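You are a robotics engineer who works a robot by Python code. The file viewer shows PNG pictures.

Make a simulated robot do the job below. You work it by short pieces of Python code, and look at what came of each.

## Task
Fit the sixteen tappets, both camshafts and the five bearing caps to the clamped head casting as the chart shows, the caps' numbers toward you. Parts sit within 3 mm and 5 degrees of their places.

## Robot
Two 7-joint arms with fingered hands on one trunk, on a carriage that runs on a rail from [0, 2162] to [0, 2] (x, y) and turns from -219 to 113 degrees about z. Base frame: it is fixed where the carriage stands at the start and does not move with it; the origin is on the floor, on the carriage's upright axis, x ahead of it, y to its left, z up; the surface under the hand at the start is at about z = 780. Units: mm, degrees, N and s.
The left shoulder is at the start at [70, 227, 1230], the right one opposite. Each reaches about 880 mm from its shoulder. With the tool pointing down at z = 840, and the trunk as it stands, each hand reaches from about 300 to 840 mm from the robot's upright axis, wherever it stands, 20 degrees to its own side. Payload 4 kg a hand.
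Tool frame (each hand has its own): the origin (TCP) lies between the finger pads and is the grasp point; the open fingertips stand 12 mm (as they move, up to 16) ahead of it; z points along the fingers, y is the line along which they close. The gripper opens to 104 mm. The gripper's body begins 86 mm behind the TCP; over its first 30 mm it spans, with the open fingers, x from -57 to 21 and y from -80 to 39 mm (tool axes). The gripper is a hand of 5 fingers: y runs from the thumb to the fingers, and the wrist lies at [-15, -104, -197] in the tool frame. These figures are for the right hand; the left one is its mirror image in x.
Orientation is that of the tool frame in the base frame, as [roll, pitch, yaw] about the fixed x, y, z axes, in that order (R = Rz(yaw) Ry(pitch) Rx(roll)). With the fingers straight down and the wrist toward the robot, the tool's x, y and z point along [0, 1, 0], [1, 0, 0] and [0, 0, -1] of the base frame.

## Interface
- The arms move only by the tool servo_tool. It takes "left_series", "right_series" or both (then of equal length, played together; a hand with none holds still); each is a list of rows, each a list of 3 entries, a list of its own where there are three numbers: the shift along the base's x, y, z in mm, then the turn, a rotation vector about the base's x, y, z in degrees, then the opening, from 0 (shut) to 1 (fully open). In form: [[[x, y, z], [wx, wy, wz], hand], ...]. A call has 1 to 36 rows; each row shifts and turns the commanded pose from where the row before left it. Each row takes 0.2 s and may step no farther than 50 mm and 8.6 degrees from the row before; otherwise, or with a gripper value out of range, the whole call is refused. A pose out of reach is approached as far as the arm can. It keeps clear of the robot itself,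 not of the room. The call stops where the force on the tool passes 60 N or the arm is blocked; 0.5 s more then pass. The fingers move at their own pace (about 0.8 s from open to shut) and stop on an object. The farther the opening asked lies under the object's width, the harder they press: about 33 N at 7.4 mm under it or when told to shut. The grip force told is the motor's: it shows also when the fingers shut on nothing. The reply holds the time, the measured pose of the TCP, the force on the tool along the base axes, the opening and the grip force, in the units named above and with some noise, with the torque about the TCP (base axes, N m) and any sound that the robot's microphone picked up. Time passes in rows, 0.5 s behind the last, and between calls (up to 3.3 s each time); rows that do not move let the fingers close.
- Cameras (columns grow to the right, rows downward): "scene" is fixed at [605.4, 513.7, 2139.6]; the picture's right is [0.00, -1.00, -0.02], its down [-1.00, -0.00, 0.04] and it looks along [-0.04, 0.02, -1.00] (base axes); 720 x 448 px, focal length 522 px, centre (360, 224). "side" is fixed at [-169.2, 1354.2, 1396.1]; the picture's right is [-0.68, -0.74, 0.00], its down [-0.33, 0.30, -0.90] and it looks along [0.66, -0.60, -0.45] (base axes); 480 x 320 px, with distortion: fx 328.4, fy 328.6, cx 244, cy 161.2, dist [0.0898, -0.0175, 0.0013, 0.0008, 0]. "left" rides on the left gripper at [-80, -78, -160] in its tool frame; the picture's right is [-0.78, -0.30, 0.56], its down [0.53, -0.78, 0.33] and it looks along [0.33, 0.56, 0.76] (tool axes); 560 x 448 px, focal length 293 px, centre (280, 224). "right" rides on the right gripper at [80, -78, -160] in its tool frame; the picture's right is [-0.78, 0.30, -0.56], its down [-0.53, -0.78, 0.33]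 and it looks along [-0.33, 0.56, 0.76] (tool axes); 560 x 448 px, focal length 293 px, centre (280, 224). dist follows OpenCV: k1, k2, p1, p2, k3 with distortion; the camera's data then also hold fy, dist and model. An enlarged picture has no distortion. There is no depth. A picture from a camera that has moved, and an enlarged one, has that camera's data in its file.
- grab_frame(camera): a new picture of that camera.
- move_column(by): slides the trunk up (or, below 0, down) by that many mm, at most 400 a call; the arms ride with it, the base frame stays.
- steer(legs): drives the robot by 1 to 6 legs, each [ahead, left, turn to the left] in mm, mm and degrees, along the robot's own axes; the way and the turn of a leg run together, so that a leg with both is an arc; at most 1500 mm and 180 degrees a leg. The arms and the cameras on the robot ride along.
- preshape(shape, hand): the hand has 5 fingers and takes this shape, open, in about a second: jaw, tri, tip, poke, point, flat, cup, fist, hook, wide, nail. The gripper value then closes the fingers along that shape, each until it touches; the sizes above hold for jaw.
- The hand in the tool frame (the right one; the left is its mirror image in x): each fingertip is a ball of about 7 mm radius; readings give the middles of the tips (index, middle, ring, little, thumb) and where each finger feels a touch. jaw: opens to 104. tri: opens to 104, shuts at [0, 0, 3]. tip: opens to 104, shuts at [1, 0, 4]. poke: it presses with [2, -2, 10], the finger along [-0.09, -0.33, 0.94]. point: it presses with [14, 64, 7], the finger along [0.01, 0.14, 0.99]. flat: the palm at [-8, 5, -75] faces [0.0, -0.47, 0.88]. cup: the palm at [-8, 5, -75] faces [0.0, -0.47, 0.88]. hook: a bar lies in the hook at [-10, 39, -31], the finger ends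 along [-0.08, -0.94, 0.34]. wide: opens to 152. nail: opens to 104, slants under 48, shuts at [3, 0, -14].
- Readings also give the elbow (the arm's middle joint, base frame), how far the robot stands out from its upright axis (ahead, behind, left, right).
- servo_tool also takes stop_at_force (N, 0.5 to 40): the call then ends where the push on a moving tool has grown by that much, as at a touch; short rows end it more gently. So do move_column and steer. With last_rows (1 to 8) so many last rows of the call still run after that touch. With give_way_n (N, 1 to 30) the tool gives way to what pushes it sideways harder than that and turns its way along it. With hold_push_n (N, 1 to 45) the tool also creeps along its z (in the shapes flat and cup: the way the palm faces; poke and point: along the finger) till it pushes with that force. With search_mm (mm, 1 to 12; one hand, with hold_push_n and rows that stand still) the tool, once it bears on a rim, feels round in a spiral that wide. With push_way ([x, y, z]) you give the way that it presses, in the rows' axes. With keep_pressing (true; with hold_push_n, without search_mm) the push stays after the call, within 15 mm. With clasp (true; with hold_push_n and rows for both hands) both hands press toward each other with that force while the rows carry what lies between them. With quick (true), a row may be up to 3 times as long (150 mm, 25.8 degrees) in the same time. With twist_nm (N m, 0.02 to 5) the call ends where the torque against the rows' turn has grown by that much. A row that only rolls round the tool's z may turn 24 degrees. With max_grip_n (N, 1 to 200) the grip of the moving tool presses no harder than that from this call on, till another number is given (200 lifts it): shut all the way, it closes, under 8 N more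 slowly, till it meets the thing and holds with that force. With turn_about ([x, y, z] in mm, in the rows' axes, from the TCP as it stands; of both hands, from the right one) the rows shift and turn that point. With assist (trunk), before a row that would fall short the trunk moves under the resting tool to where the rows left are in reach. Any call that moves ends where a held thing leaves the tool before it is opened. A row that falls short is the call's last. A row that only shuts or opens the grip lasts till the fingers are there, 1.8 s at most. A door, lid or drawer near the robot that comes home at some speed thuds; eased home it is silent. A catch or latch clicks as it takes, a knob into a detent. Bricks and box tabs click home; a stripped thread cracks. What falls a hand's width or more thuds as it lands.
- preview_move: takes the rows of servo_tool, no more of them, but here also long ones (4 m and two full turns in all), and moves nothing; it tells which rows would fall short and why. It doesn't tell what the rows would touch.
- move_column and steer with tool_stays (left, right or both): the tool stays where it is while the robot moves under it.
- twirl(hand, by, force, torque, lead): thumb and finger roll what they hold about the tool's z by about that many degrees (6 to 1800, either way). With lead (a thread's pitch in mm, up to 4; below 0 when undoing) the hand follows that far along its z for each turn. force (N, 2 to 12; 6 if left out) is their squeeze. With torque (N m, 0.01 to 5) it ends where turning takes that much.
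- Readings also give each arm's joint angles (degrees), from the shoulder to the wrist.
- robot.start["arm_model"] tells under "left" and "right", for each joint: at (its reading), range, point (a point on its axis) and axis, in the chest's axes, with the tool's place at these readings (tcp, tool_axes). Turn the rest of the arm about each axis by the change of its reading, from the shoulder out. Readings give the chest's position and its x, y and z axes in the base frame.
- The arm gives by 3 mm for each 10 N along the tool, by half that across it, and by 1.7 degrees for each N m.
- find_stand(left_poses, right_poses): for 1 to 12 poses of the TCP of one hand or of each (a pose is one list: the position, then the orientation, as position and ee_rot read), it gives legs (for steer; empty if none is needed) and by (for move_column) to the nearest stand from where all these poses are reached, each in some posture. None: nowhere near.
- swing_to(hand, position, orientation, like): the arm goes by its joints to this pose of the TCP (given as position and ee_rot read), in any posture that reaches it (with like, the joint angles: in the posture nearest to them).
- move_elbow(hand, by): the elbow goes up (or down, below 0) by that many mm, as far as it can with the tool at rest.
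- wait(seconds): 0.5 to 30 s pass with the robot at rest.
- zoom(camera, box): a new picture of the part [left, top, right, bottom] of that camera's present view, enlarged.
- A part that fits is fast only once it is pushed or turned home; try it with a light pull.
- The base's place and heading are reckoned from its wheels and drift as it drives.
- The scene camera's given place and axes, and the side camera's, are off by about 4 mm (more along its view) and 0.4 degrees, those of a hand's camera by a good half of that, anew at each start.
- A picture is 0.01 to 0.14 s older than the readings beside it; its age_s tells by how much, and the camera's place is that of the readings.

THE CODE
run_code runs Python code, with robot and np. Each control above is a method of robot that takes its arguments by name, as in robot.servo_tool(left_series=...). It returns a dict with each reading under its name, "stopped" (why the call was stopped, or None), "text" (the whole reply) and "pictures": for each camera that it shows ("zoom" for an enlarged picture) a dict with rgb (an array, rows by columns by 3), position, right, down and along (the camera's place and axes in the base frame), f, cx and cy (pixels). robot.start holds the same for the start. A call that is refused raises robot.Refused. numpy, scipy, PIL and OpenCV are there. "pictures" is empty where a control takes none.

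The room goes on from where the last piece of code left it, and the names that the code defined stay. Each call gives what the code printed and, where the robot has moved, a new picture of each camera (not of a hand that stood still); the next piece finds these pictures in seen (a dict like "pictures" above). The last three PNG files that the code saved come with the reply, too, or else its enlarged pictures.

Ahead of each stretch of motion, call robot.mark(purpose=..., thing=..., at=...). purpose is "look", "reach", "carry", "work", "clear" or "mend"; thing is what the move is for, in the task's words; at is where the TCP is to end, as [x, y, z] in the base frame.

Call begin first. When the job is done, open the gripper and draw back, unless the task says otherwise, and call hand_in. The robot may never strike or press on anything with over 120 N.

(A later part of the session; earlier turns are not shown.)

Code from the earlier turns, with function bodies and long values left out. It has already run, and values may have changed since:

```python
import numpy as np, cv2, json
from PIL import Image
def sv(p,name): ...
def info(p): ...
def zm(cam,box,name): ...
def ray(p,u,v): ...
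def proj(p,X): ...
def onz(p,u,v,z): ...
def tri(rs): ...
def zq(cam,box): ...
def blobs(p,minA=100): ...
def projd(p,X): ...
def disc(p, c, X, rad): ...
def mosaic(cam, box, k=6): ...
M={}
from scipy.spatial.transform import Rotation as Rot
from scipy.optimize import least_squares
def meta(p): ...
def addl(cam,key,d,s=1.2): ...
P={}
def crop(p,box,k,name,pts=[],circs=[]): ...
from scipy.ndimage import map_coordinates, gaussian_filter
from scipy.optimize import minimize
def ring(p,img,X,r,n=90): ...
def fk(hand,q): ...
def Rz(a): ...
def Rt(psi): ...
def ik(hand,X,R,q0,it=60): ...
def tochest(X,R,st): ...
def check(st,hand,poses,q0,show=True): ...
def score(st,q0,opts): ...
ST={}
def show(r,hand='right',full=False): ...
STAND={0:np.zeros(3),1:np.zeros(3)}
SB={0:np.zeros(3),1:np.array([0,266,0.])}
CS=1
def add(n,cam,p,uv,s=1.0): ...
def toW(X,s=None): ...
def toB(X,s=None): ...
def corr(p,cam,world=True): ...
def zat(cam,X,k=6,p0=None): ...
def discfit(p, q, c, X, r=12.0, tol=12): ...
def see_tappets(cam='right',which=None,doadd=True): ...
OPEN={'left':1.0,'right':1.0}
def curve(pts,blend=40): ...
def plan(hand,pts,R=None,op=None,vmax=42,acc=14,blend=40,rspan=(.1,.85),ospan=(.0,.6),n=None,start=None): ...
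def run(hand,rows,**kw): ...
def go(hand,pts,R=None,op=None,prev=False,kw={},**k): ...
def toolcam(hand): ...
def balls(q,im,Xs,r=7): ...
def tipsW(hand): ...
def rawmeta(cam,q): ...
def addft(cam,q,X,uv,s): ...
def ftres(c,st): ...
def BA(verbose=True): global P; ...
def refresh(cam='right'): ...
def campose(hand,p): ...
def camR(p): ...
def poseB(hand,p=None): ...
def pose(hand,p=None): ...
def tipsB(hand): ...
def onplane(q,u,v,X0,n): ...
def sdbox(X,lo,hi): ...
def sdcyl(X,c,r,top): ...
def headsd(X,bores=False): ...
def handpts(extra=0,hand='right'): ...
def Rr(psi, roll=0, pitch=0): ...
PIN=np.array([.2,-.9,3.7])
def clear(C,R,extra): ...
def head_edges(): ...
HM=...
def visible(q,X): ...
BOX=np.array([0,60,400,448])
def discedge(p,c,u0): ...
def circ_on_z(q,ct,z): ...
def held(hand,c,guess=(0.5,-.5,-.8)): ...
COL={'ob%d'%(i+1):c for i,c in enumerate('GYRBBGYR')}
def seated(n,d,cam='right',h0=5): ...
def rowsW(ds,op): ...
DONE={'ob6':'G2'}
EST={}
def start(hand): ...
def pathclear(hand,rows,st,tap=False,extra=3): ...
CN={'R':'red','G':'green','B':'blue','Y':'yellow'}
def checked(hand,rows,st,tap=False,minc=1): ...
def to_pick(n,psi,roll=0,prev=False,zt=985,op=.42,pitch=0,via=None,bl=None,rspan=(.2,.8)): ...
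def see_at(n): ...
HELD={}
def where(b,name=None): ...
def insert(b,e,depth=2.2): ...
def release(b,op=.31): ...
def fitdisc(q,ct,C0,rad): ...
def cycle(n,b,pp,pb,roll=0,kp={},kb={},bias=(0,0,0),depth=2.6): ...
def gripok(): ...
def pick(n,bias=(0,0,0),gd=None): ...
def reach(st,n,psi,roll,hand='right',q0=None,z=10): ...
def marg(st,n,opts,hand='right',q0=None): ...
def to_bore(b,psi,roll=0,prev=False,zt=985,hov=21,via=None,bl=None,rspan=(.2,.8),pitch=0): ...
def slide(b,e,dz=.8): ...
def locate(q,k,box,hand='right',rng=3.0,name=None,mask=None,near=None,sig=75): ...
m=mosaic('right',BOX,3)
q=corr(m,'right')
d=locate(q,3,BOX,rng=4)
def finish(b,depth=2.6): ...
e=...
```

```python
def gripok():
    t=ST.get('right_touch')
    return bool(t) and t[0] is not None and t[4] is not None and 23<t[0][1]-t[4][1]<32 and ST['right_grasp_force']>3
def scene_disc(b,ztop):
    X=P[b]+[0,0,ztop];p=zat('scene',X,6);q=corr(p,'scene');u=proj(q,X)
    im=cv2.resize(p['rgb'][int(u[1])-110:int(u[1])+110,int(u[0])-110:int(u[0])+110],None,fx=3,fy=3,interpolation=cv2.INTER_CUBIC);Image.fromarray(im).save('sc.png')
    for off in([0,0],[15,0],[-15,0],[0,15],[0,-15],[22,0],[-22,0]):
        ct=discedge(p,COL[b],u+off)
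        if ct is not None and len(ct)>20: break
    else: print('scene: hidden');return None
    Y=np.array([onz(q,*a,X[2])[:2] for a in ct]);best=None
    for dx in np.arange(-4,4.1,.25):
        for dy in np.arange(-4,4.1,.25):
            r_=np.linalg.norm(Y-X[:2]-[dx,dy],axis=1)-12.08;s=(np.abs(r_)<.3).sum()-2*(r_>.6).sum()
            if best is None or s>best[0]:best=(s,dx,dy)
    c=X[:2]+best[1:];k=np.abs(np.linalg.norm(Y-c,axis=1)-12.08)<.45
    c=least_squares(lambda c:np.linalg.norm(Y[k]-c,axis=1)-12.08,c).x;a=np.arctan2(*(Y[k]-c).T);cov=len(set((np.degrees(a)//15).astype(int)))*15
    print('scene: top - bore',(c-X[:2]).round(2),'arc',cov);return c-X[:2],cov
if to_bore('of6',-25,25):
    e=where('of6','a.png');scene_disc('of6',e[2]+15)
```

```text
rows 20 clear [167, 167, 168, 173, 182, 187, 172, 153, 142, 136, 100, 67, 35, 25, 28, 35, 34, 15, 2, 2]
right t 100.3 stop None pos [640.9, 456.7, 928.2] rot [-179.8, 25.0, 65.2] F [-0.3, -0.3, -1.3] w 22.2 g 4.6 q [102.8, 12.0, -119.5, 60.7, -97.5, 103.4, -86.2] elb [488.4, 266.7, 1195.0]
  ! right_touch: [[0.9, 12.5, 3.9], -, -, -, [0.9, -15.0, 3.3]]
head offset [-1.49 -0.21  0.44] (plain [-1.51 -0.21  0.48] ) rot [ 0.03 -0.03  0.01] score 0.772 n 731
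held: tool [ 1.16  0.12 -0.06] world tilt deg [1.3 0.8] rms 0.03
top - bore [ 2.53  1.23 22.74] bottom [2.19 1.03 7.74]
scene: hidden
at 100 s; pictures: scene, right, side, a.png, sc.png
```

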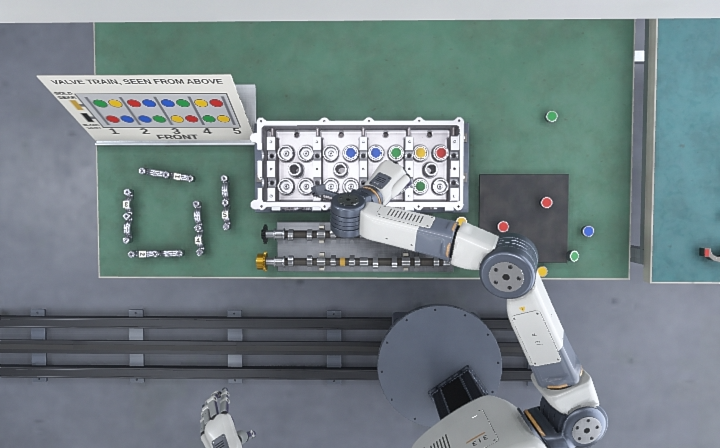

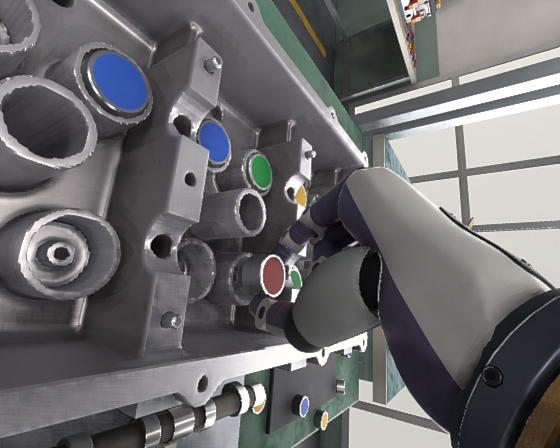

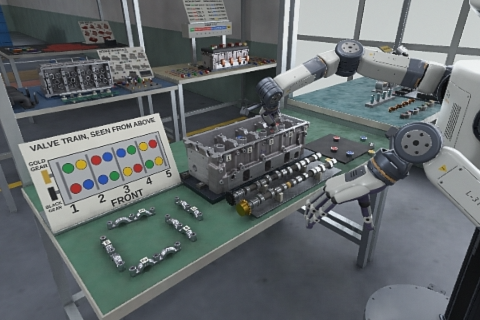

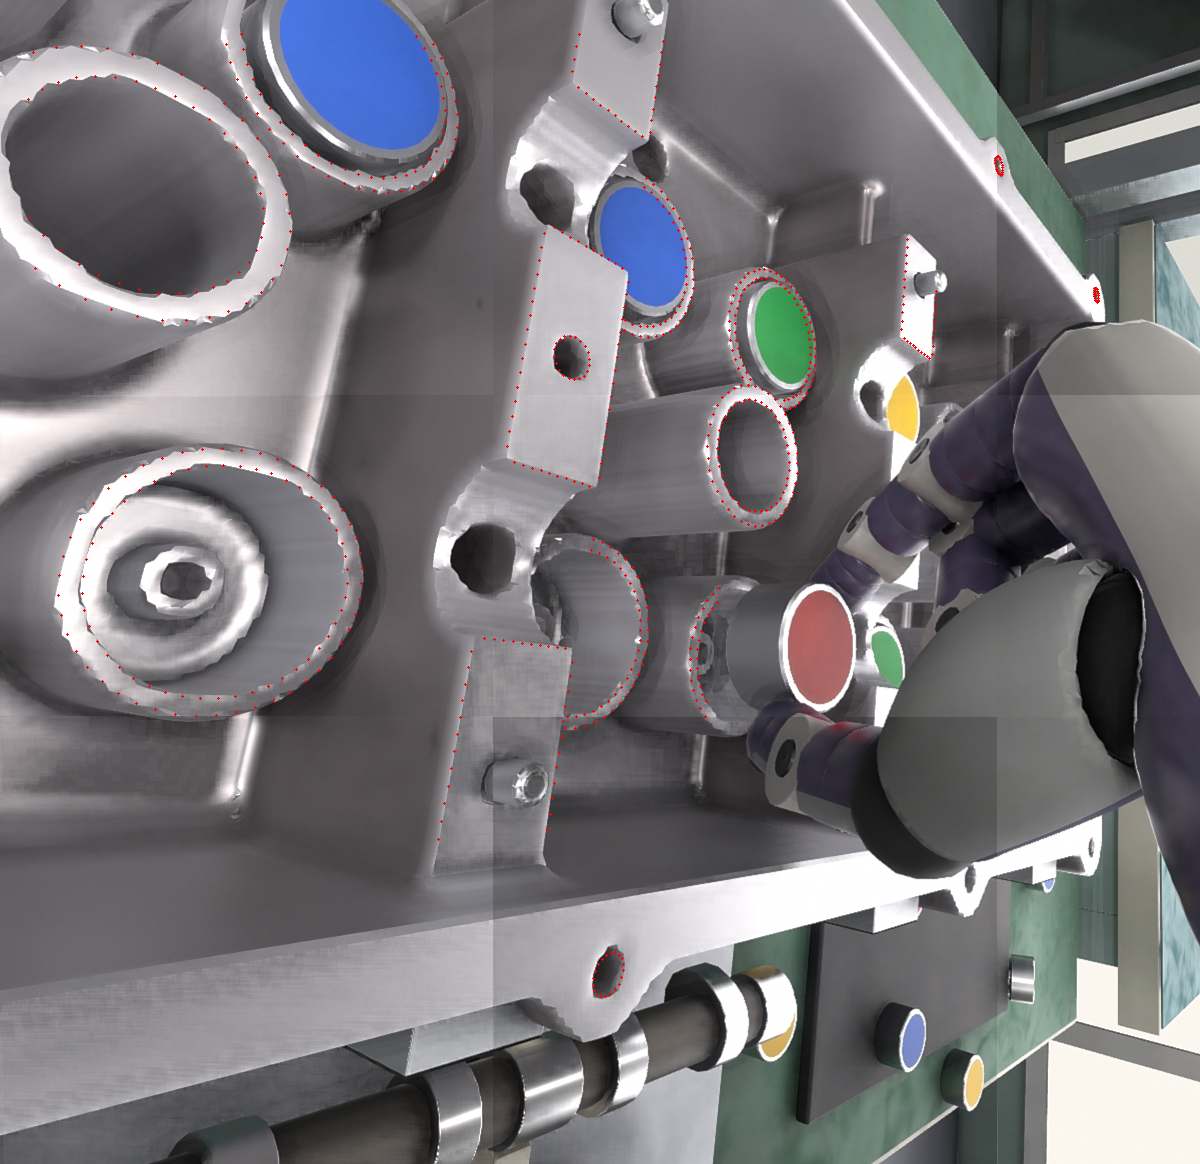

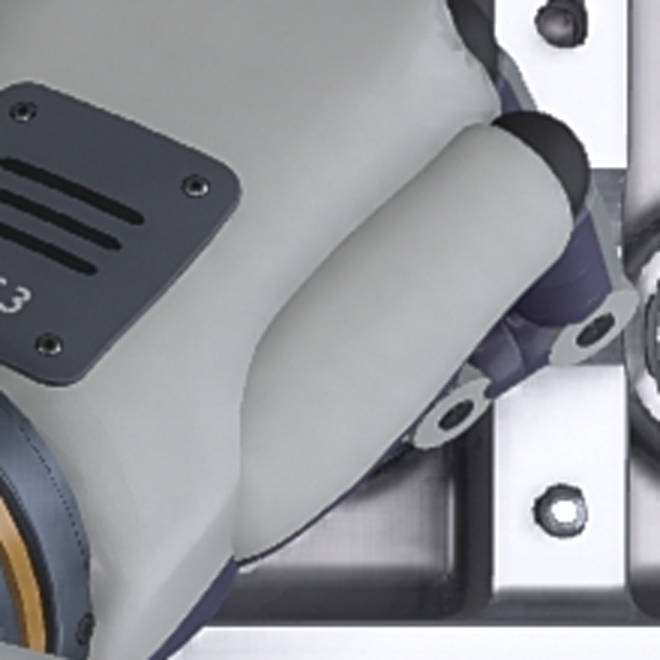

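```python
def finish2(b,e,depth=2.6):
    e=insert(b,e,depth)
    if e[2]>-1.1 and .5<np.hypot(*e[:2])<2.5: e=slide(b,e)
    if e[2]>-1.1: return print('not in')
    ok=release(b);print('seated',ok);return ok
finish2('of6',e)
```

```text
right t 101.5 stop None pos [639.1, 454.5, 917.6] rot [-179.7, 25.0, 65.3] F [0.9, -0.6, 0.6] w 22.2 g 4.4 q [102.0, 12.2, -119.7, 61.3, -97.7, 102.8, -85.2] elb [487.6, 263.5, 1188.6]
  ! right_touch: [[0.2, 12.9, 4.3], -, -, -, [2.0, -14.9, 2.6]]
head offset [-1.04 -1.26  1.11] (plain [-1.08 -1.24  1.07] ) rot [-0.03  0.01  0.03] score 0.758 n 664
held: tool [1.11 0.23 0.05] world tilt deg [1.5 0.8] rms 0.032
top - bore [ 0.72  0.09 12.66] bottom [ 0.33 -0.12 -2.34]
right t 102.9 stop None pos [639.1, 454.9, 918.1] rot [-179.8, 24.9, 65.3] F [0.2, 0.9, -0.7] w 33.8 g 0.1 q [102.1, 12.2, -119.6, 61.3, -97.7, 102.8, -85.2] elb [487.2, 263.1, 1190.7]
  ! right_touch: [[-4.6, 25.2, 8.8], -, -, -, -]
head offset [-1.01 -1.25  0.89] (plain [-1.24 -1.15  1.02] ) rot [0.01 0.01 0.05] score 0.761 n 667
of6 top - rim [1.3 2.1 8.9] tilt [ 7.8 10.9] rms 0.023
seated False
at 103 s; pictures: scene, right, side, a.png
```

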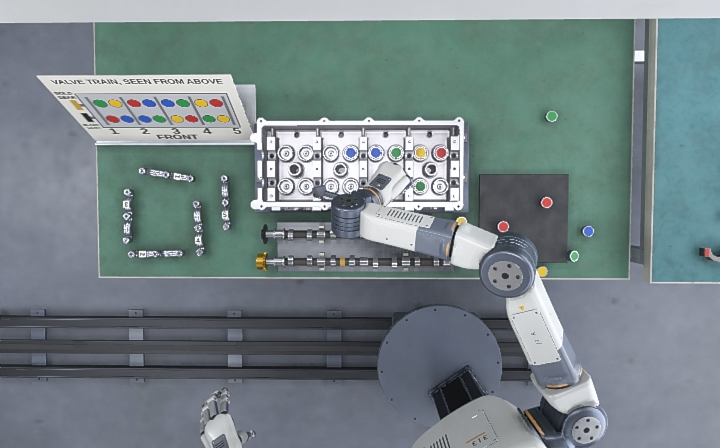

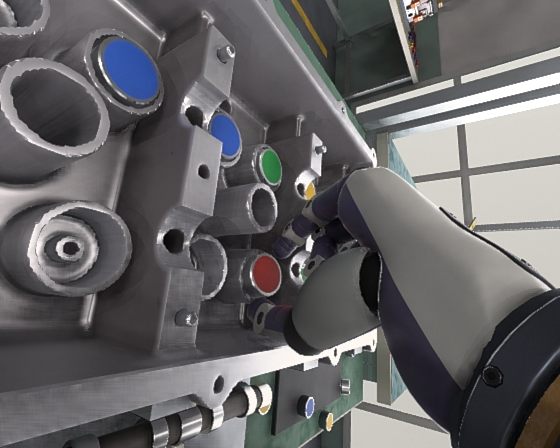

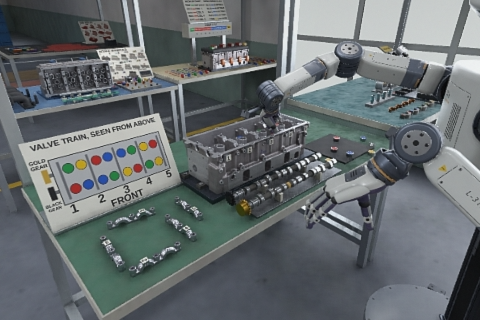

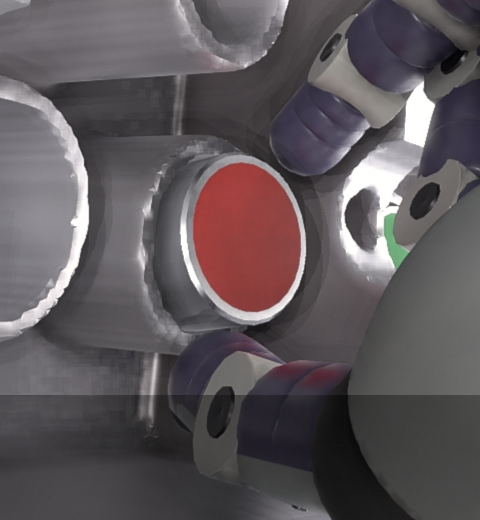

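```python
def press(b,off):
    X0,R=start('right');pin=R@PIN
    top=P[b]+[off[0],off[1],0]-[pin[0],pin[1],0];zc=P[b][2]-pin[2]+8
    robot.mark(purpose='mend',thing=CN[COL[b]]+' tappet',at=[round(top[0]),round(top[1]),round(zc+3)])
    D_=top-X0;up=zc+14.5-X0[2];o=OPEN['right']
    rows=rowsW([[0,0,up*.55],[0,0,up*.45]],o)+rowsW([[D_[0]*.3,D_[1]*.3,0]],.16)+rowsW([[D_[0]*.7,D_[1]*.7,0]],.04)
    run('right',rows)
    r=run('right',rowsW([[0,0,-3.5]]*3+[[0,0,-2]],.04),stop_at_force=4)
    m=mosaic('right',BOX,3);q=corr(m,'right');d=locate(q,3,BOX,rng=4);EST['right']=pose('right')[0]-d;HELD['d']=d
    print('tips over rim',(EST['right']+pin-P[b]).round(1));x=seated(b,d,h0=4);sv(mosaic('right',[205,215,325,345],5),'a.png')
press('of6',(-2.5,-5.4))
```

```text
right t 104.2 stop None pos [639.9, 450.8, 930.7] rot [-179.8, 24.9, 65.3] F [0.2, 0.1, 0.3] w 6.9 g 3.8 q [103.5, 13.3, -119.4, 63.0, -97.4, 103.7, -85.3] elb [491.1, 256.0, 1199.9]
right t 105.5 stop None pos [638.9, 450.0, 919.0] rot [-180.0, 24.8, 65.2] F [0.3, 0.8, 1.2] w 5.0 g 0.1 q [102.4, 13.1, -119.6, 62.8, -97.8, 102.9, -84.6] elb [491.1, 258.7, 1191.1]
  ! right_touch: [[4.2, 9.2, 10.7], -, -, -, [3.6, -11.1, 10.3]]
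head offset [-1.34  0.2   0.4 ] (plain [-1.19  0.12  0.26] ) rot [-0.04 -0.06 -0.06] score 0.764 n 668
tips over rim [-1.9 -6.5 10.9]
of6 top - rim [0.2 0.6 4.1] tilt [ 0.8 -2. ] rms 0.06
at 106 s; pictures: scene, right, side, a.png
```

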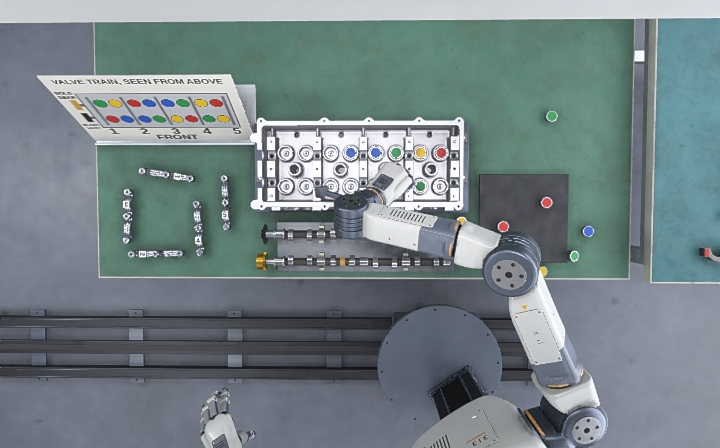

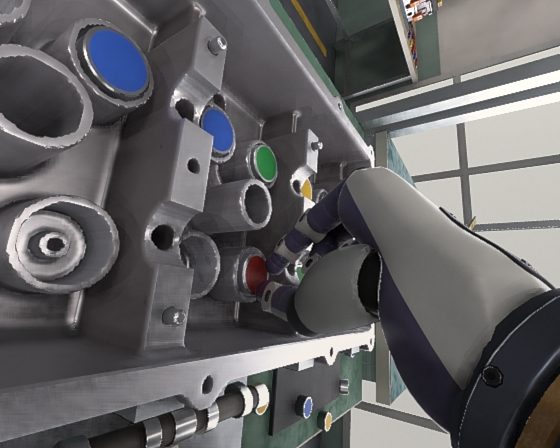

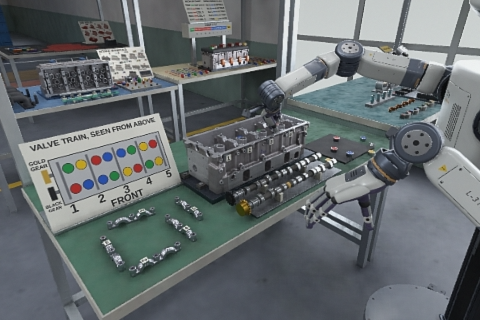

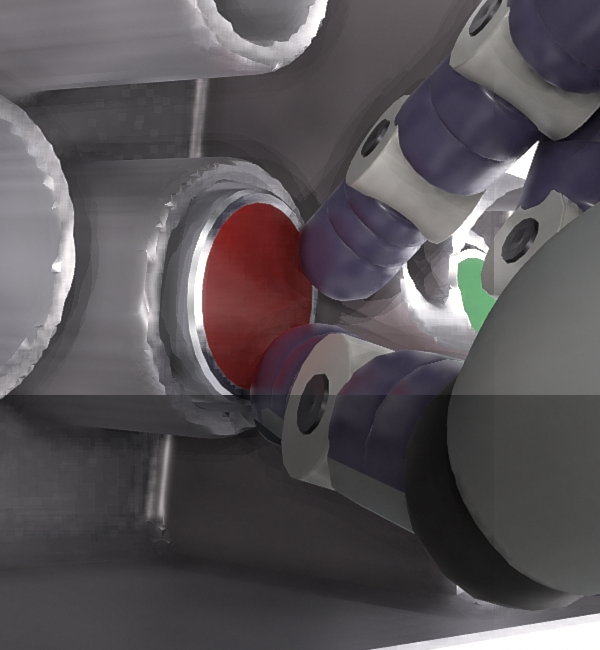

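```python
DONE['of6']='R1'
p=zat('scene',P['G3'],6);q=corr(p,'scene');sv(p,'a.png')
u=proj(q,P['G3']);ct=discedge(p,'G',u);print(u,ct.mean(0))
D=np.array([ray(q,*a)[1] for a in ct]);o=q['position']
for z0 in(795,797,799):
    def f(x):
        C=np.r_[x[:2],z0];N=np.array([x[2],x[3],1.]);N/=np.linalg.norm(N);Y=o+D*(((C-o)@N)/(D@N))[:,None];return np.linalg.norm(Y-C,axis=1)-12.08
    s=least_squares(f,[465,-5,0,-.4]);print(z0,s.x.round(3),np.degrees(np.arctan(s.x[2:])).round(1),s.fun.std().round(3))
p=zat('side',P['G3'],6);q=corr(p,'side')
if p: crop(q,[180,110,300,210],8,'b.png',pts=[np.r_[s.x[:2],z] for z in(795,799)])
for B_ in[(590,10,1131),(560,12,1131),(620,8,1131)]:
    print(B_)
    print({n:marg(B_,n,[o])[0] for n,o in[('of2',(-23,27)),('of4',(-23,27)),('of8',(-23,27)),('ob1',(-10,0)),('of1',(23,-28)),('of3',(23,-28)),('of5',(23,-28))]})
    for n,roll in[('Y1',-28),('Y2',0),('Y3',27),('R3',-28),('R2',0),('B2',27),('B3',-28),('G3',0)]:
        print(n,roll,[(p_,marg(B_,n,[(p_,roll)])[0]) for p_ in(-45,-30,-15,0,15)])
```

```text
[359.88843732 224.09384292] [359.85810066 230.40041571]
795 [ 4.63418e+02 -6.57400e+00 -5.00000e-03 -4.96000e-01] [ -0.3 -26.4] 0.116
797 [ 4.63625e+02 -5.79900e+00 -5.00000e-03 -4.98000e-01] [ -0.3 -26.5] 0.123
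799 [ 4.63832e+02 -5.02400e+00 -6.00000e-03 -5.00000e-01] [ -0.3 -26.6] 0.131
(590, 10, 1131)
{'of2': 14, 'of4': 17, 'of8': 20, 'ob1': 24, 'of1': 45, 'of3': 38, 'of5': 22}
Y1 -28 [(-45, 2), (-30, 5), (-15, 20), (0, 17), (15, -6)]
Y2 0 [(-45, 19), (-30, 15), (-15, 15), (0, 19), (15, 22)]
Y3 27 [(-45, 20), (-30, 13), (-15, 5), (0, 0), (15, 2)]
R3 -28 [(-45, 5), (-30, 17), (-15, 11), (0, -6), (15, -17)]
R2 0 [(-45, 32), (-30, 37), (-15, 32), (0, -1), (15, -13)]
B2 27 [(-45, 26), (-30, 23), (-15, 22), (0, 26), (15, 6)]
B3 -28 [(-45, -1), (-30, 16), (-15, 1), (0, -3), (15, -9)]
G3 0 [(-45, 30), (-30, 29), (-15, 17), (0, -8), (15, -17)]
(560, 12, 1131)
{'of2': 12, 'of4': 16, 'of8': 18, 'ob1': 21, 'of1': 45, 'of3': 43, 'of5': 28}
Y1 -28 [(-45, 0), (-30, 2), (-15, 13), (0, 17), (15, -4)]
Y2 0 [(-45, 17), (-30, 15), (-15, 13), (0, 16), (15, 19)]
Y3 27 [(-45, 20), (-30, 12), (-15, 4), (0, -1), (15, 1)]
R3 -28 [(-45, 2), (-30, 10), (-15, 12), (0, -3), (15, -15)]
R2 0 [(-45, 30), (-30, 34), (-15, 38), (0, 9), (15, -10)]
B2 27 [(-45, 26), (-30, 22), (-15, 19), (0, 20), (15, 15)]
B3 -28 [(-45, -2), (-30, 10), (-15, 9), (0, -2), (15, -8)]
G3 0 [(-45, 27), (-30, 31), (-15, 17), (0, -5), (15, -15)]
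(620, 8, 1131)
{'of2': 16, 'of4': 18, 'of8': 21, 'ob1': 26, 'of1': 45, 'of3': 33, 'of5': 16}
Y1 -28 [(-45, 3), (-30, 9), (-15, 21), (0, 13), (15, -6)]
Y2 0 [(-45, 19), (-30, 16), (-15, 17), (0, 22), (15, 26)]
Y3 27 [(-45, 20), (-30, 13), (-15, 7), (0, 3), (15, 6)]
R3 -28 [(-45, 9), (-30, 19), (-15, 14), (0, -11), (15, -16)]
R2 0 [(-45, 34), (-30, 41), (-15, 23), (0, -4), (15, -15)]
B2 27 [(-45, 27), (-30, 25), (-15, 26), (0, 16), (15, -7)]
B3 -28 [(-45, 2), (-30, 17), (-15, 7), (0, -5), (15, -14)]
G3 0 [(-45, 35), (-30, 28), (-15, 7), (0, -11), (15, -20)]
at 106 s; pictures: a.png, b.png
```

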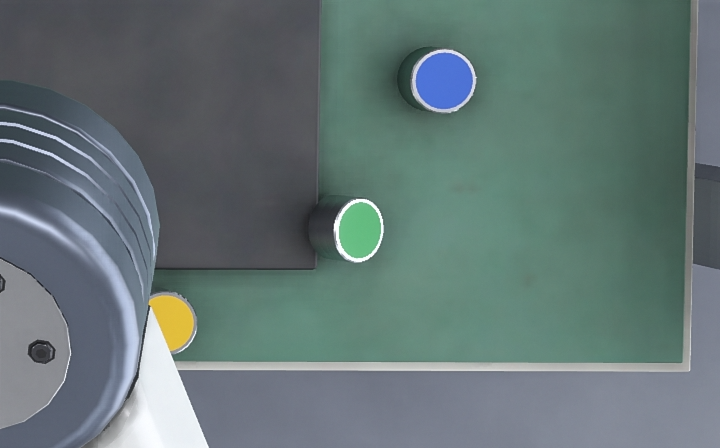

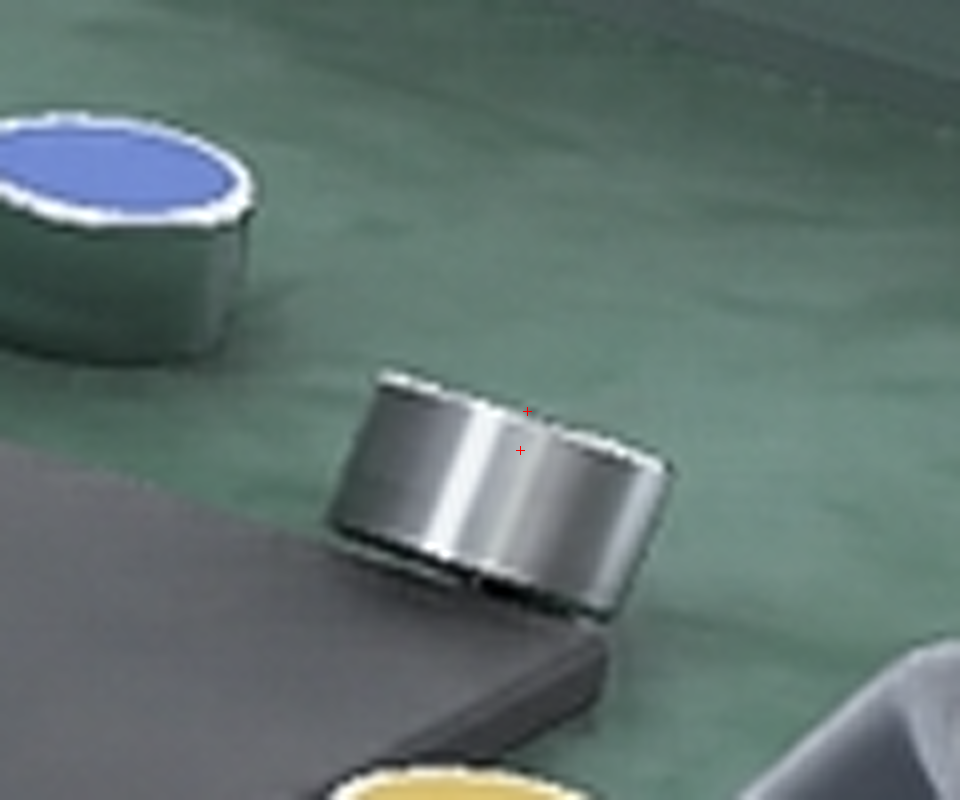

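```python
P['G3']=np.array([463.8,-5.3,798.3])
if to_pick('G0',-10,0) and pick('G0'):
    X0,Rc=start('right');G=np.array([730,330,992.])
    rows=plan('right',[[X0[0],X0[1],992],G],Rr(-10),None,blend=[(130,90)],start=(X0,Rc))
    if checked('right',rows,(X0,Rc),True,5):
        robot.mark(purpose='carry',thing='green tappet',at=[719,719,916]);r=run('right',rows);EST['right']=G
```

```text
rows 18 clear [-4, -2, 15, 37, 47, 34, 34, 39, 65, 99, 134, 170, 198, 181, 159, 143, 137, 135]
at 106 s; pictures: scene, side
```

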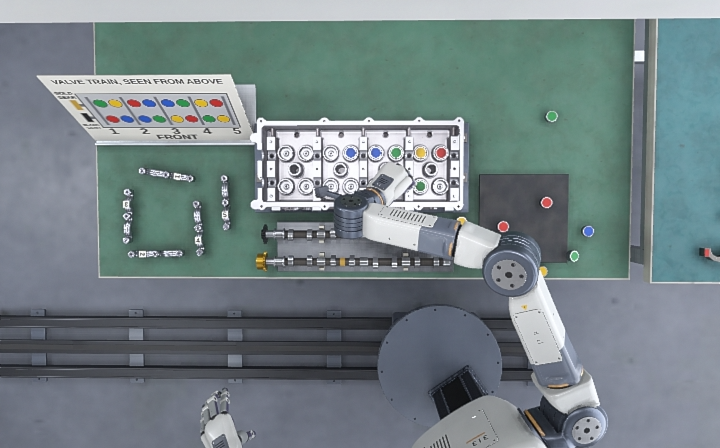

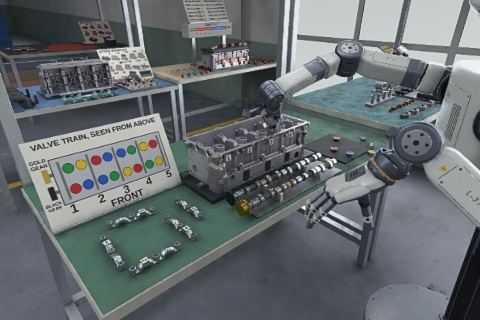

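```python
def pathclear(hand,rows,st,tap=False,extra=3):
    X,R=st[0].copy(),st[1].copy();out=[];A=Rz(STAND[CS][2])
    for row in rows:
        S=handpts(1.5 if tap else (row[2]*104-26)/2,hand)
        if tap: S=np.vstack([S]+[[[12*np.cos(a),12*np.sin(a),6,3]] for a in np.arange(0,6.28,.8)]+[[[0,0,12,6]]])
        c=1e9
        for k in range(4):
            X=X+A@np.array(row[0])/4;R=Rot.from_rotvec(A@np.array(row[1])/4,degrees=True).as_matrix()@R
            Y=X+S[:,:3]@R.T;D=headsd(Y);c=min(c,min((v-S[:,3]).min() for v in D.values()))
        out.append(int(round(c)))
    return out
if to_pick('G0',-10,0) and pick('G0'):
    X0,Rc=start('right');G=np.array([730,330,992.])
    rows=plan('right',[[X0[0],X0[1],992],G],Rr(-10),None,blend=[(130,90)],start=(X0,Rc))
    if checked('right',rows,(X0,Rc),True,5):
        robot.mark(purpose='carry',thing='green tappet',at=[719,719,916]);r=run('right',rows);EST['right']=G
```

```text
rows 18 clear [1, 3, 20, 42, 50, 34, 34, 40, 65, 98, 133, 169, 198, 181, 159, 143, 137, 135]
right t 109.6 stop None pos [819.9, 54.1, 802.5] rot [-179.9, 0.0, 80.1] F [-0.6, -0.3, 0.1] w 41.8 g 0.1 q [97.8, 74.7, -124.0, 75.1, -117.5, 42.5, -114.7] elb [456.9, -82.7, 1133.3]
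G0 seen - known [-0.3 -0.3  1.1] tilt [ 0. -0.] rms 0.023 in tool [2.3 1.3 7.2]
right t 111.5 stop None pos [820.8, 54.4, 794.5] rot [-179.9, 0.1, 80.1] F [0.6, -0.7, 0.2] w 23.4 g 9.8 q [96.5, 73.8, -124.1, 74.0, -117.5, 41.3, -114.0] elb [464.6, -80.4, 1130.6]
  ! right_touch: [[1.8, 12.9, 3.7], -, -, -, [0.1, -14.0, 2.3]]
held: tool [ 1.57 -0.12 -1.31] world tilt deg [-0.8  0.5] rms 0.027
grip depth 5.0
rows 14 clear [134, 137, 145, 161, 182, 201, 176, 140, 105, 73, 47, 34, 34, 35]
right t 114.7 stop None pos [731.5, 331.0, 993.6] rot [-179.9, 0.1, 80.0] F [-0.3, -0.3, -1.3] w 23.3 g 10.1 q [111.2, 51.1, -110.0, 90.5, -113.7, 82.5, -94.8] elb [506.6, 36.9, 1205.2]
  ! right_touch: [[1.1, 12.7, 4.1], -, -, -, [2.2, -14.3, 2.1]]
at 115 s; pictures: scene, right, side, 847_zoom.png, 849_zoom.png
```

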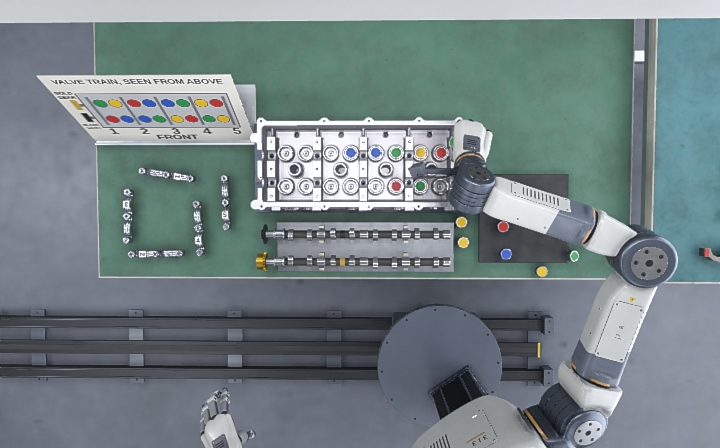

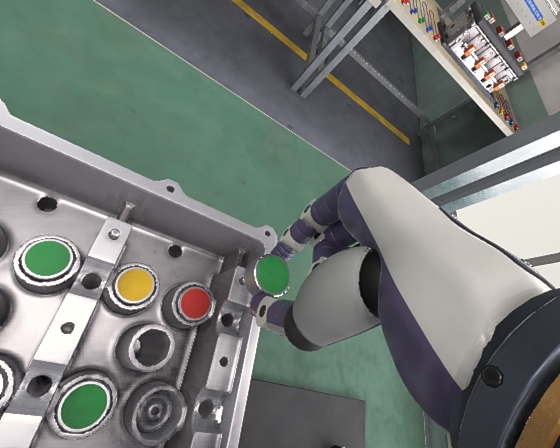

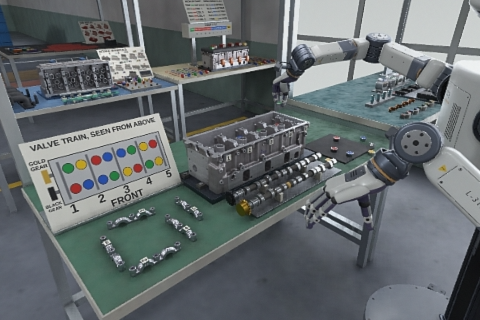

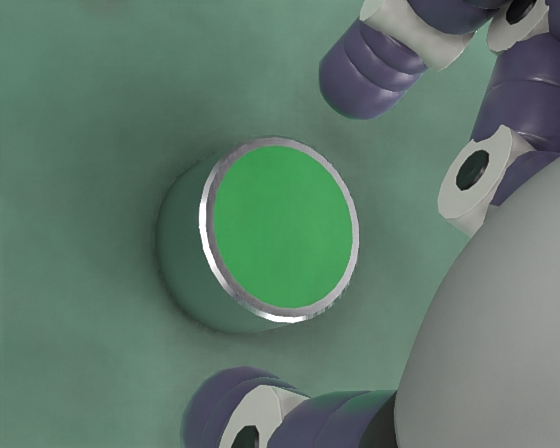

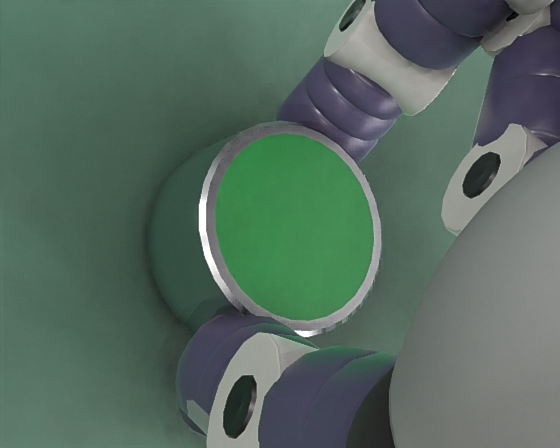

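```python
robot.mark(purpose='carry',thing='green tappet',at=[730,665,992])
r=robot.steer(legs=[[0,0,-25.7]],tool_stays='right');show(r);print(r['robot x, y, heading'],r['left_position'])
h=np.radians(r['robot x, y, heading'][2]);L=600-r['robot x, y, heading'][1]
if r['stopped'] is None:
    r=robot.steer(legs=[[L*np.sin(h),L*np.cos(h),0]]);show(r);print(r['robot x, y, heading'],r['left_position'],r['right_touch'])
    CS=2;STAND[2]=STAND[1].copy();SB[2]=np.array([0,600,0.])
    m=mosaic('right',BOX,3);q=corr(m,'right');d=locate(q,3,BOX,rng=7,name='a.png')
```

```text
right t 118.8 stop None pos [731.2, 330.8, 993.3] rot [-179.8, 0.0, 80.2] F [0.7, -0.6, -0.2] w 23.4 g 10.4 q [102.6, 9.0, -102.2, 58.9, -109.1, 74.9, -107.2] elb [437.8, 76.8, 1198.1]
[-1.3, 260.6, 9.2] [347.5, 717.3, 971.3]
right t 121.8 stop None pos [732.4, 670.4, 994.5] rot [-179.9, 0.0, 79.8] F [0.3, -0.3, -0.5] w 23.3 g 9.8 q [102.6, 9.0, -102.2, 59.0, -109.1, 74.9, -107.1] elb [437.4, 413.5, 1198.7]
[1.8, 607.1, 8.9] [349.9, 1059.5, 972.1] [[1.4, 14.1, 3.7], None, None, None, [0.2, -14.8, 3.2]]
head offset [-1.53  0.26 -0.6 ] (plain [-1.52  0.32 -0.62] ) rot [ 0.05  0.   -0.01] score 0.916 n 1069
at 122 s; pictures: scene, right, left, side, a.png
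```

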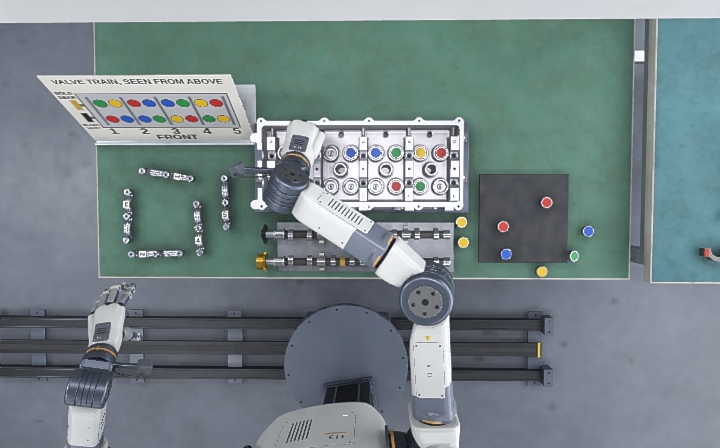

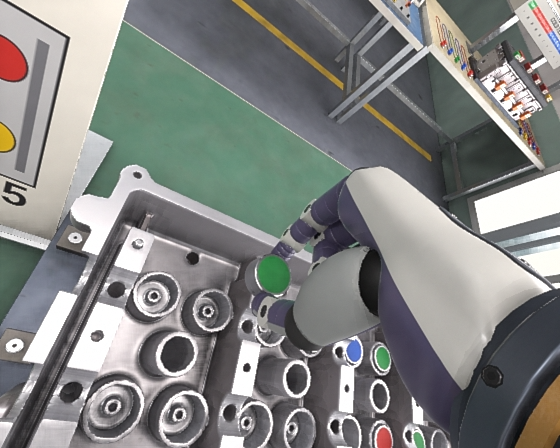

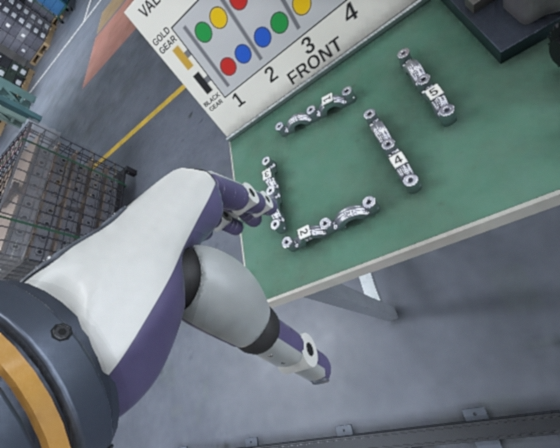

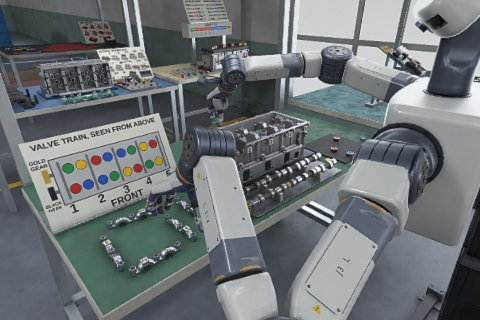

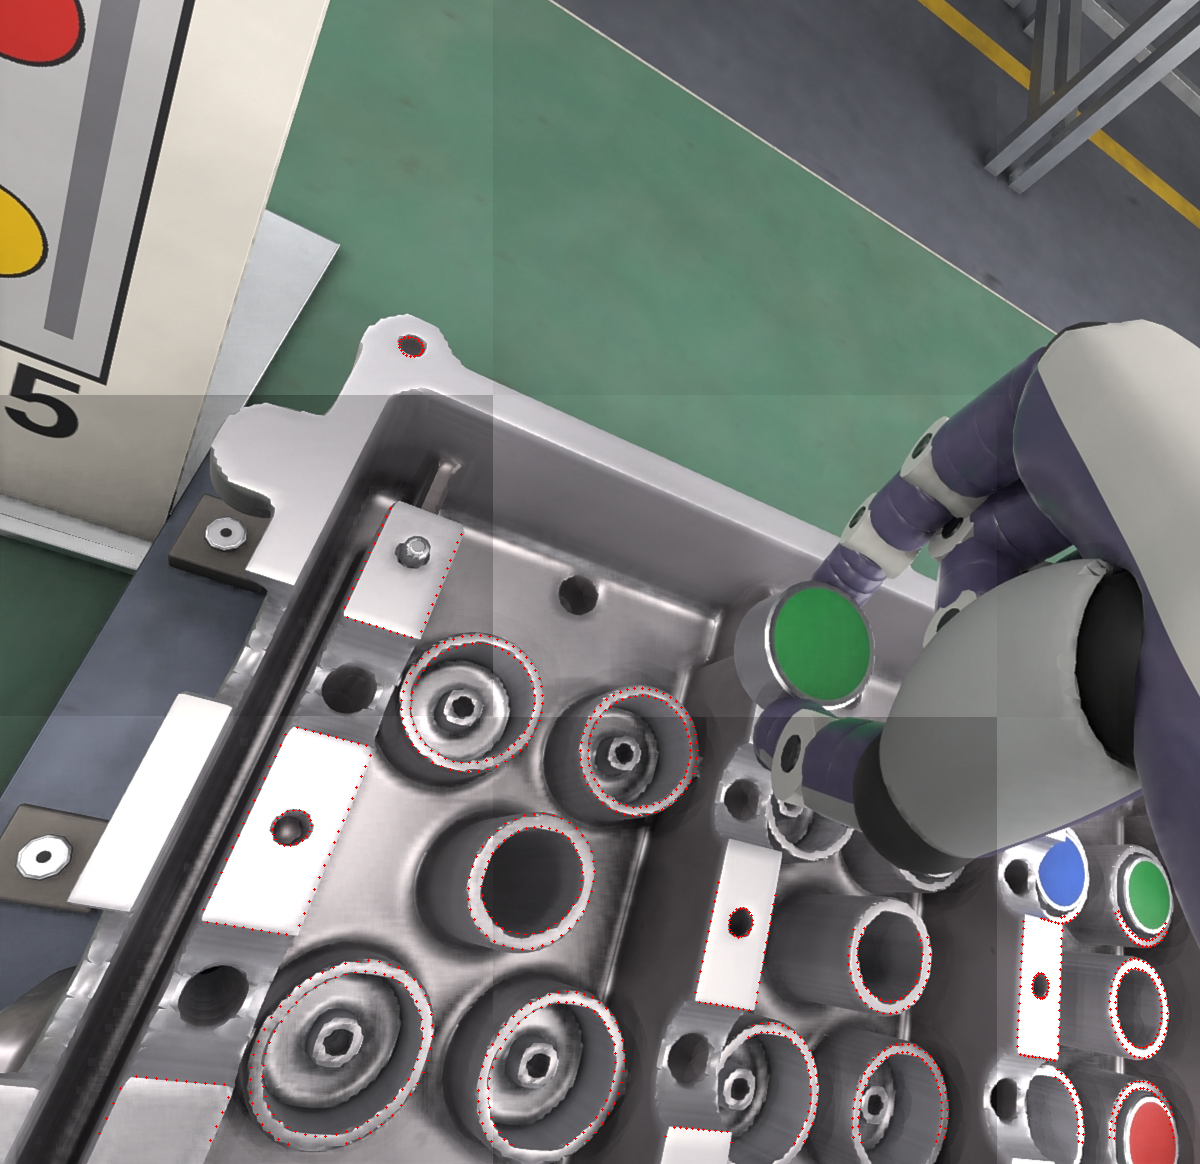

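```python
EST['right']=pose('right')[0]-d;HELD['t']=held('right','G')[0]
b='ob1';R=Rr(-10);X0,Rc=start('right');G=P[b]+[0,0,21]-R@HELD['t']
rows=plan('right',[[G[0],G[1],985],G],R,None,blend=[(50,35)],start=(X0,Rc))
if checked('right',rows,(X0,Rc),True,2):
    robot.mark(purpose='carry',thing='green tappet',at=(G-[0,0,8]).round().tolist());r=run('right',rows)
    finish(b,2.0)
```

```text
held: tool [ 1.79  0.39 -1.53] world tilt deg [-0.1  0.7] rms 0.027
rows 5 clear [49, 46, 20, 8, 7]
right t 123.3 stop None pos [718.4, 718.2, 922.2] rot [-179.8, 0.2, 80.3] F [0.6, -0.2, -0.4] w 23.3 g 9.8 q [96.4, 2.0, -105.0, 54.9, -112.5, 71.5, -101.6] elb [437.3, 455.7, 1164.3]
  ! right_touch: [[1.2, 13.6, 4.4], -, -, -, [0.3, -13.8, 2.5]]
head offset [-1.59  0.02 -0.96] (plain [-1.56  0.06 -1.02] ) rot [ 0.03 -0.09 -0.04] score 0.893 n 306
held: tool [ 1.94  0.48 -1.51] world tilt deg [-0.   0.9] rms 0.027
top - bore [ 0.53  1.69 20.24] bottom [0.53 1.45 5.24]
right t 124.4 stop None pos [718.4, 716.9, 916.8] rot [-179.8, 0.2, 80.3] F [-0.9, 0.3, -0.7] w 23.3 g 9.4 q [96.0, 2.3, -105.3, 55.4, -112.9, 71.2, -101.0] elb [440.3, 456.6, 1158.2]
  ! right_touch: [[0.7, 13.6, 4.8], -, -, -, [0.6, -14.3, 2.8]]
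head offset [-0.93  0.4  -1.81] (plain [-0.93  0.61 -1.84] ) rot [ 0.11 -0.1  -0.12] score 0.859 n 290
held: tool [ 2.    0.64 -1.42] world tilt deg [-0.2  0.5] rms 0.027
top - bore [-0.12  0.36 14.48] bottom [-0.05  0.22 -0.52]
not in
at 124 s; pictures: scene, right, side, 895_zoom.png, 896_zoom.png, 899_zoom.png
```

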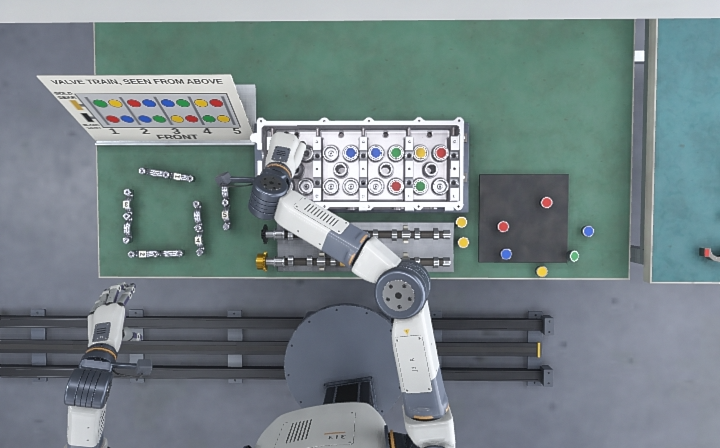

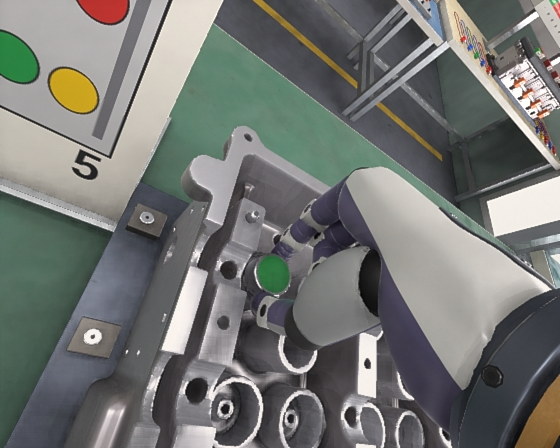

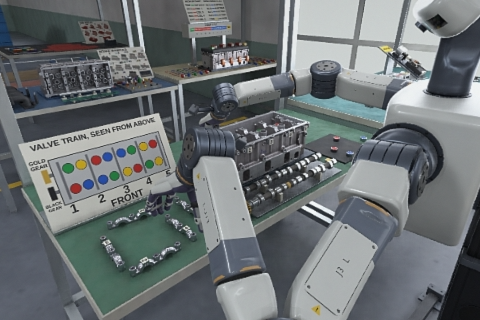

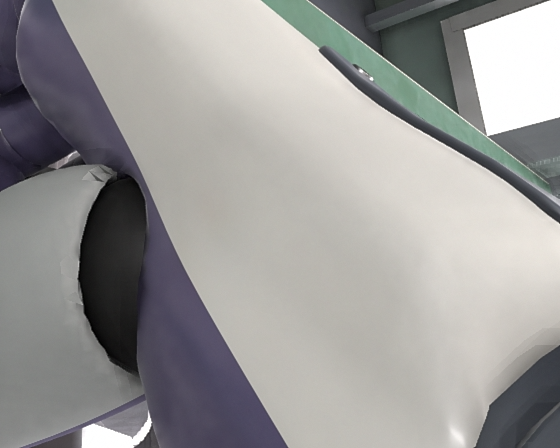

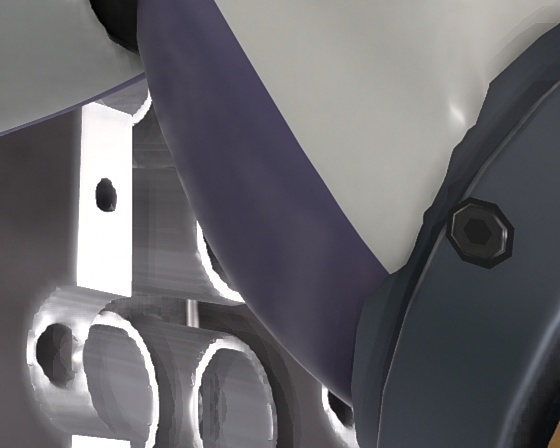

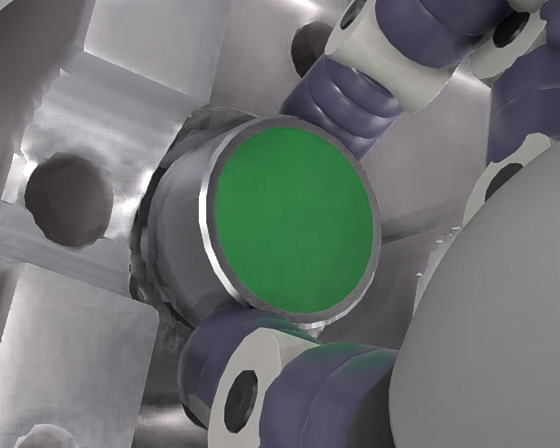

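```python
r=run('right',rowsW([[0,-.1,-1.3]],.1),stop_at_force=2.5);e=where('ob1')
if e[2]<-1.0: print(release('ob1'))
```

```text
right t 125.5 stop stopped in row 1 (right hand): the force on the tool changed by as much as was asked; the commanded pose now lies on the row's line, as far along as the tool got pos [718.4, 716.9, 916.7] rot [-179.8, 0.2, 80.3] F [0.2, -0.2, 1.0] w 23.4 g 10.3 q [96.0, 2.3, -105.3, 55.4, -113.0, 71.1, -101.0] elb [439.1, 454.6, 1153.7]
  ! right_touch: [[0.9, 13.5, 3.9], -, -, -, [1.7, -14.1, 3.1]]
head offset [-0.99  0.42 -1.79] (plain [-0.98  0.59 -1.88] ) rot [ 0.13 -0.11 -0.1 ] score 0.857 n 290
held: tool [ 2.02  0.6  -1.42] world tilt deg [-0.3  0.5] rms 0.027
top - bore [-0.12  0.34 14.35] bottom [-0.03  0.2  -0.65]
at 126 s; pictures: scene, side, 910_zoom.png, 911_zoom.png, 914_zoom.png
```

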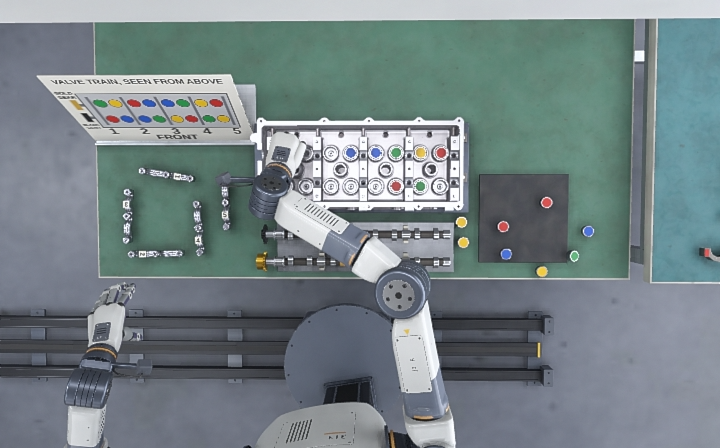

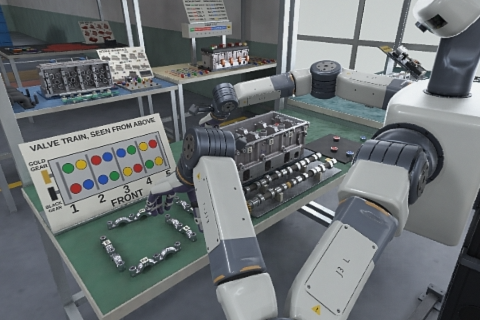

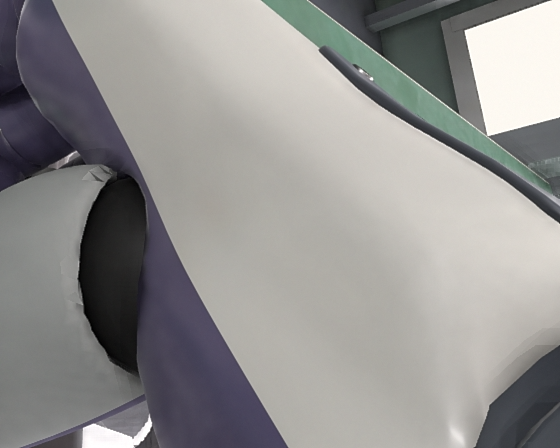

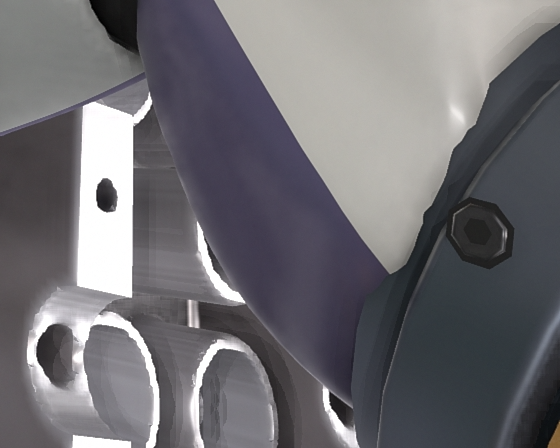

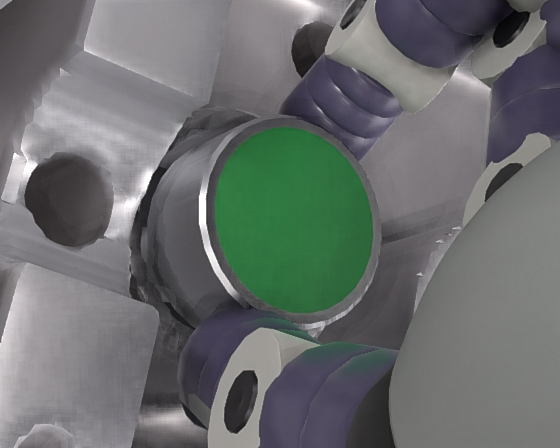

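```python
print(release('ob1'))
```

```text
right t 126.8 stop None pos [718.4, 716.8, 916.5] rot [-179.8, 0.2, 80.3] F [0.1, 0.5, 0.6] w 32.4 g 0.1 q [96.0, 2.3, -105.3, 55.4, -112.9, 71.1, -101.0] elb [439.1, 454.6, 1153.7]
head offset [-1.02  0.35 -1.86] (plain [-1.02  0.57 -1.88] ) rot [ 0.12 -0.12 -0.1 ] score 0.859 n 290
ob1 top - rim [0.2 0.2 4.2] tilt [-0.2 -0.2] rms 0.029
True
at 127 s; pictures: scene, right, side, a.png
```

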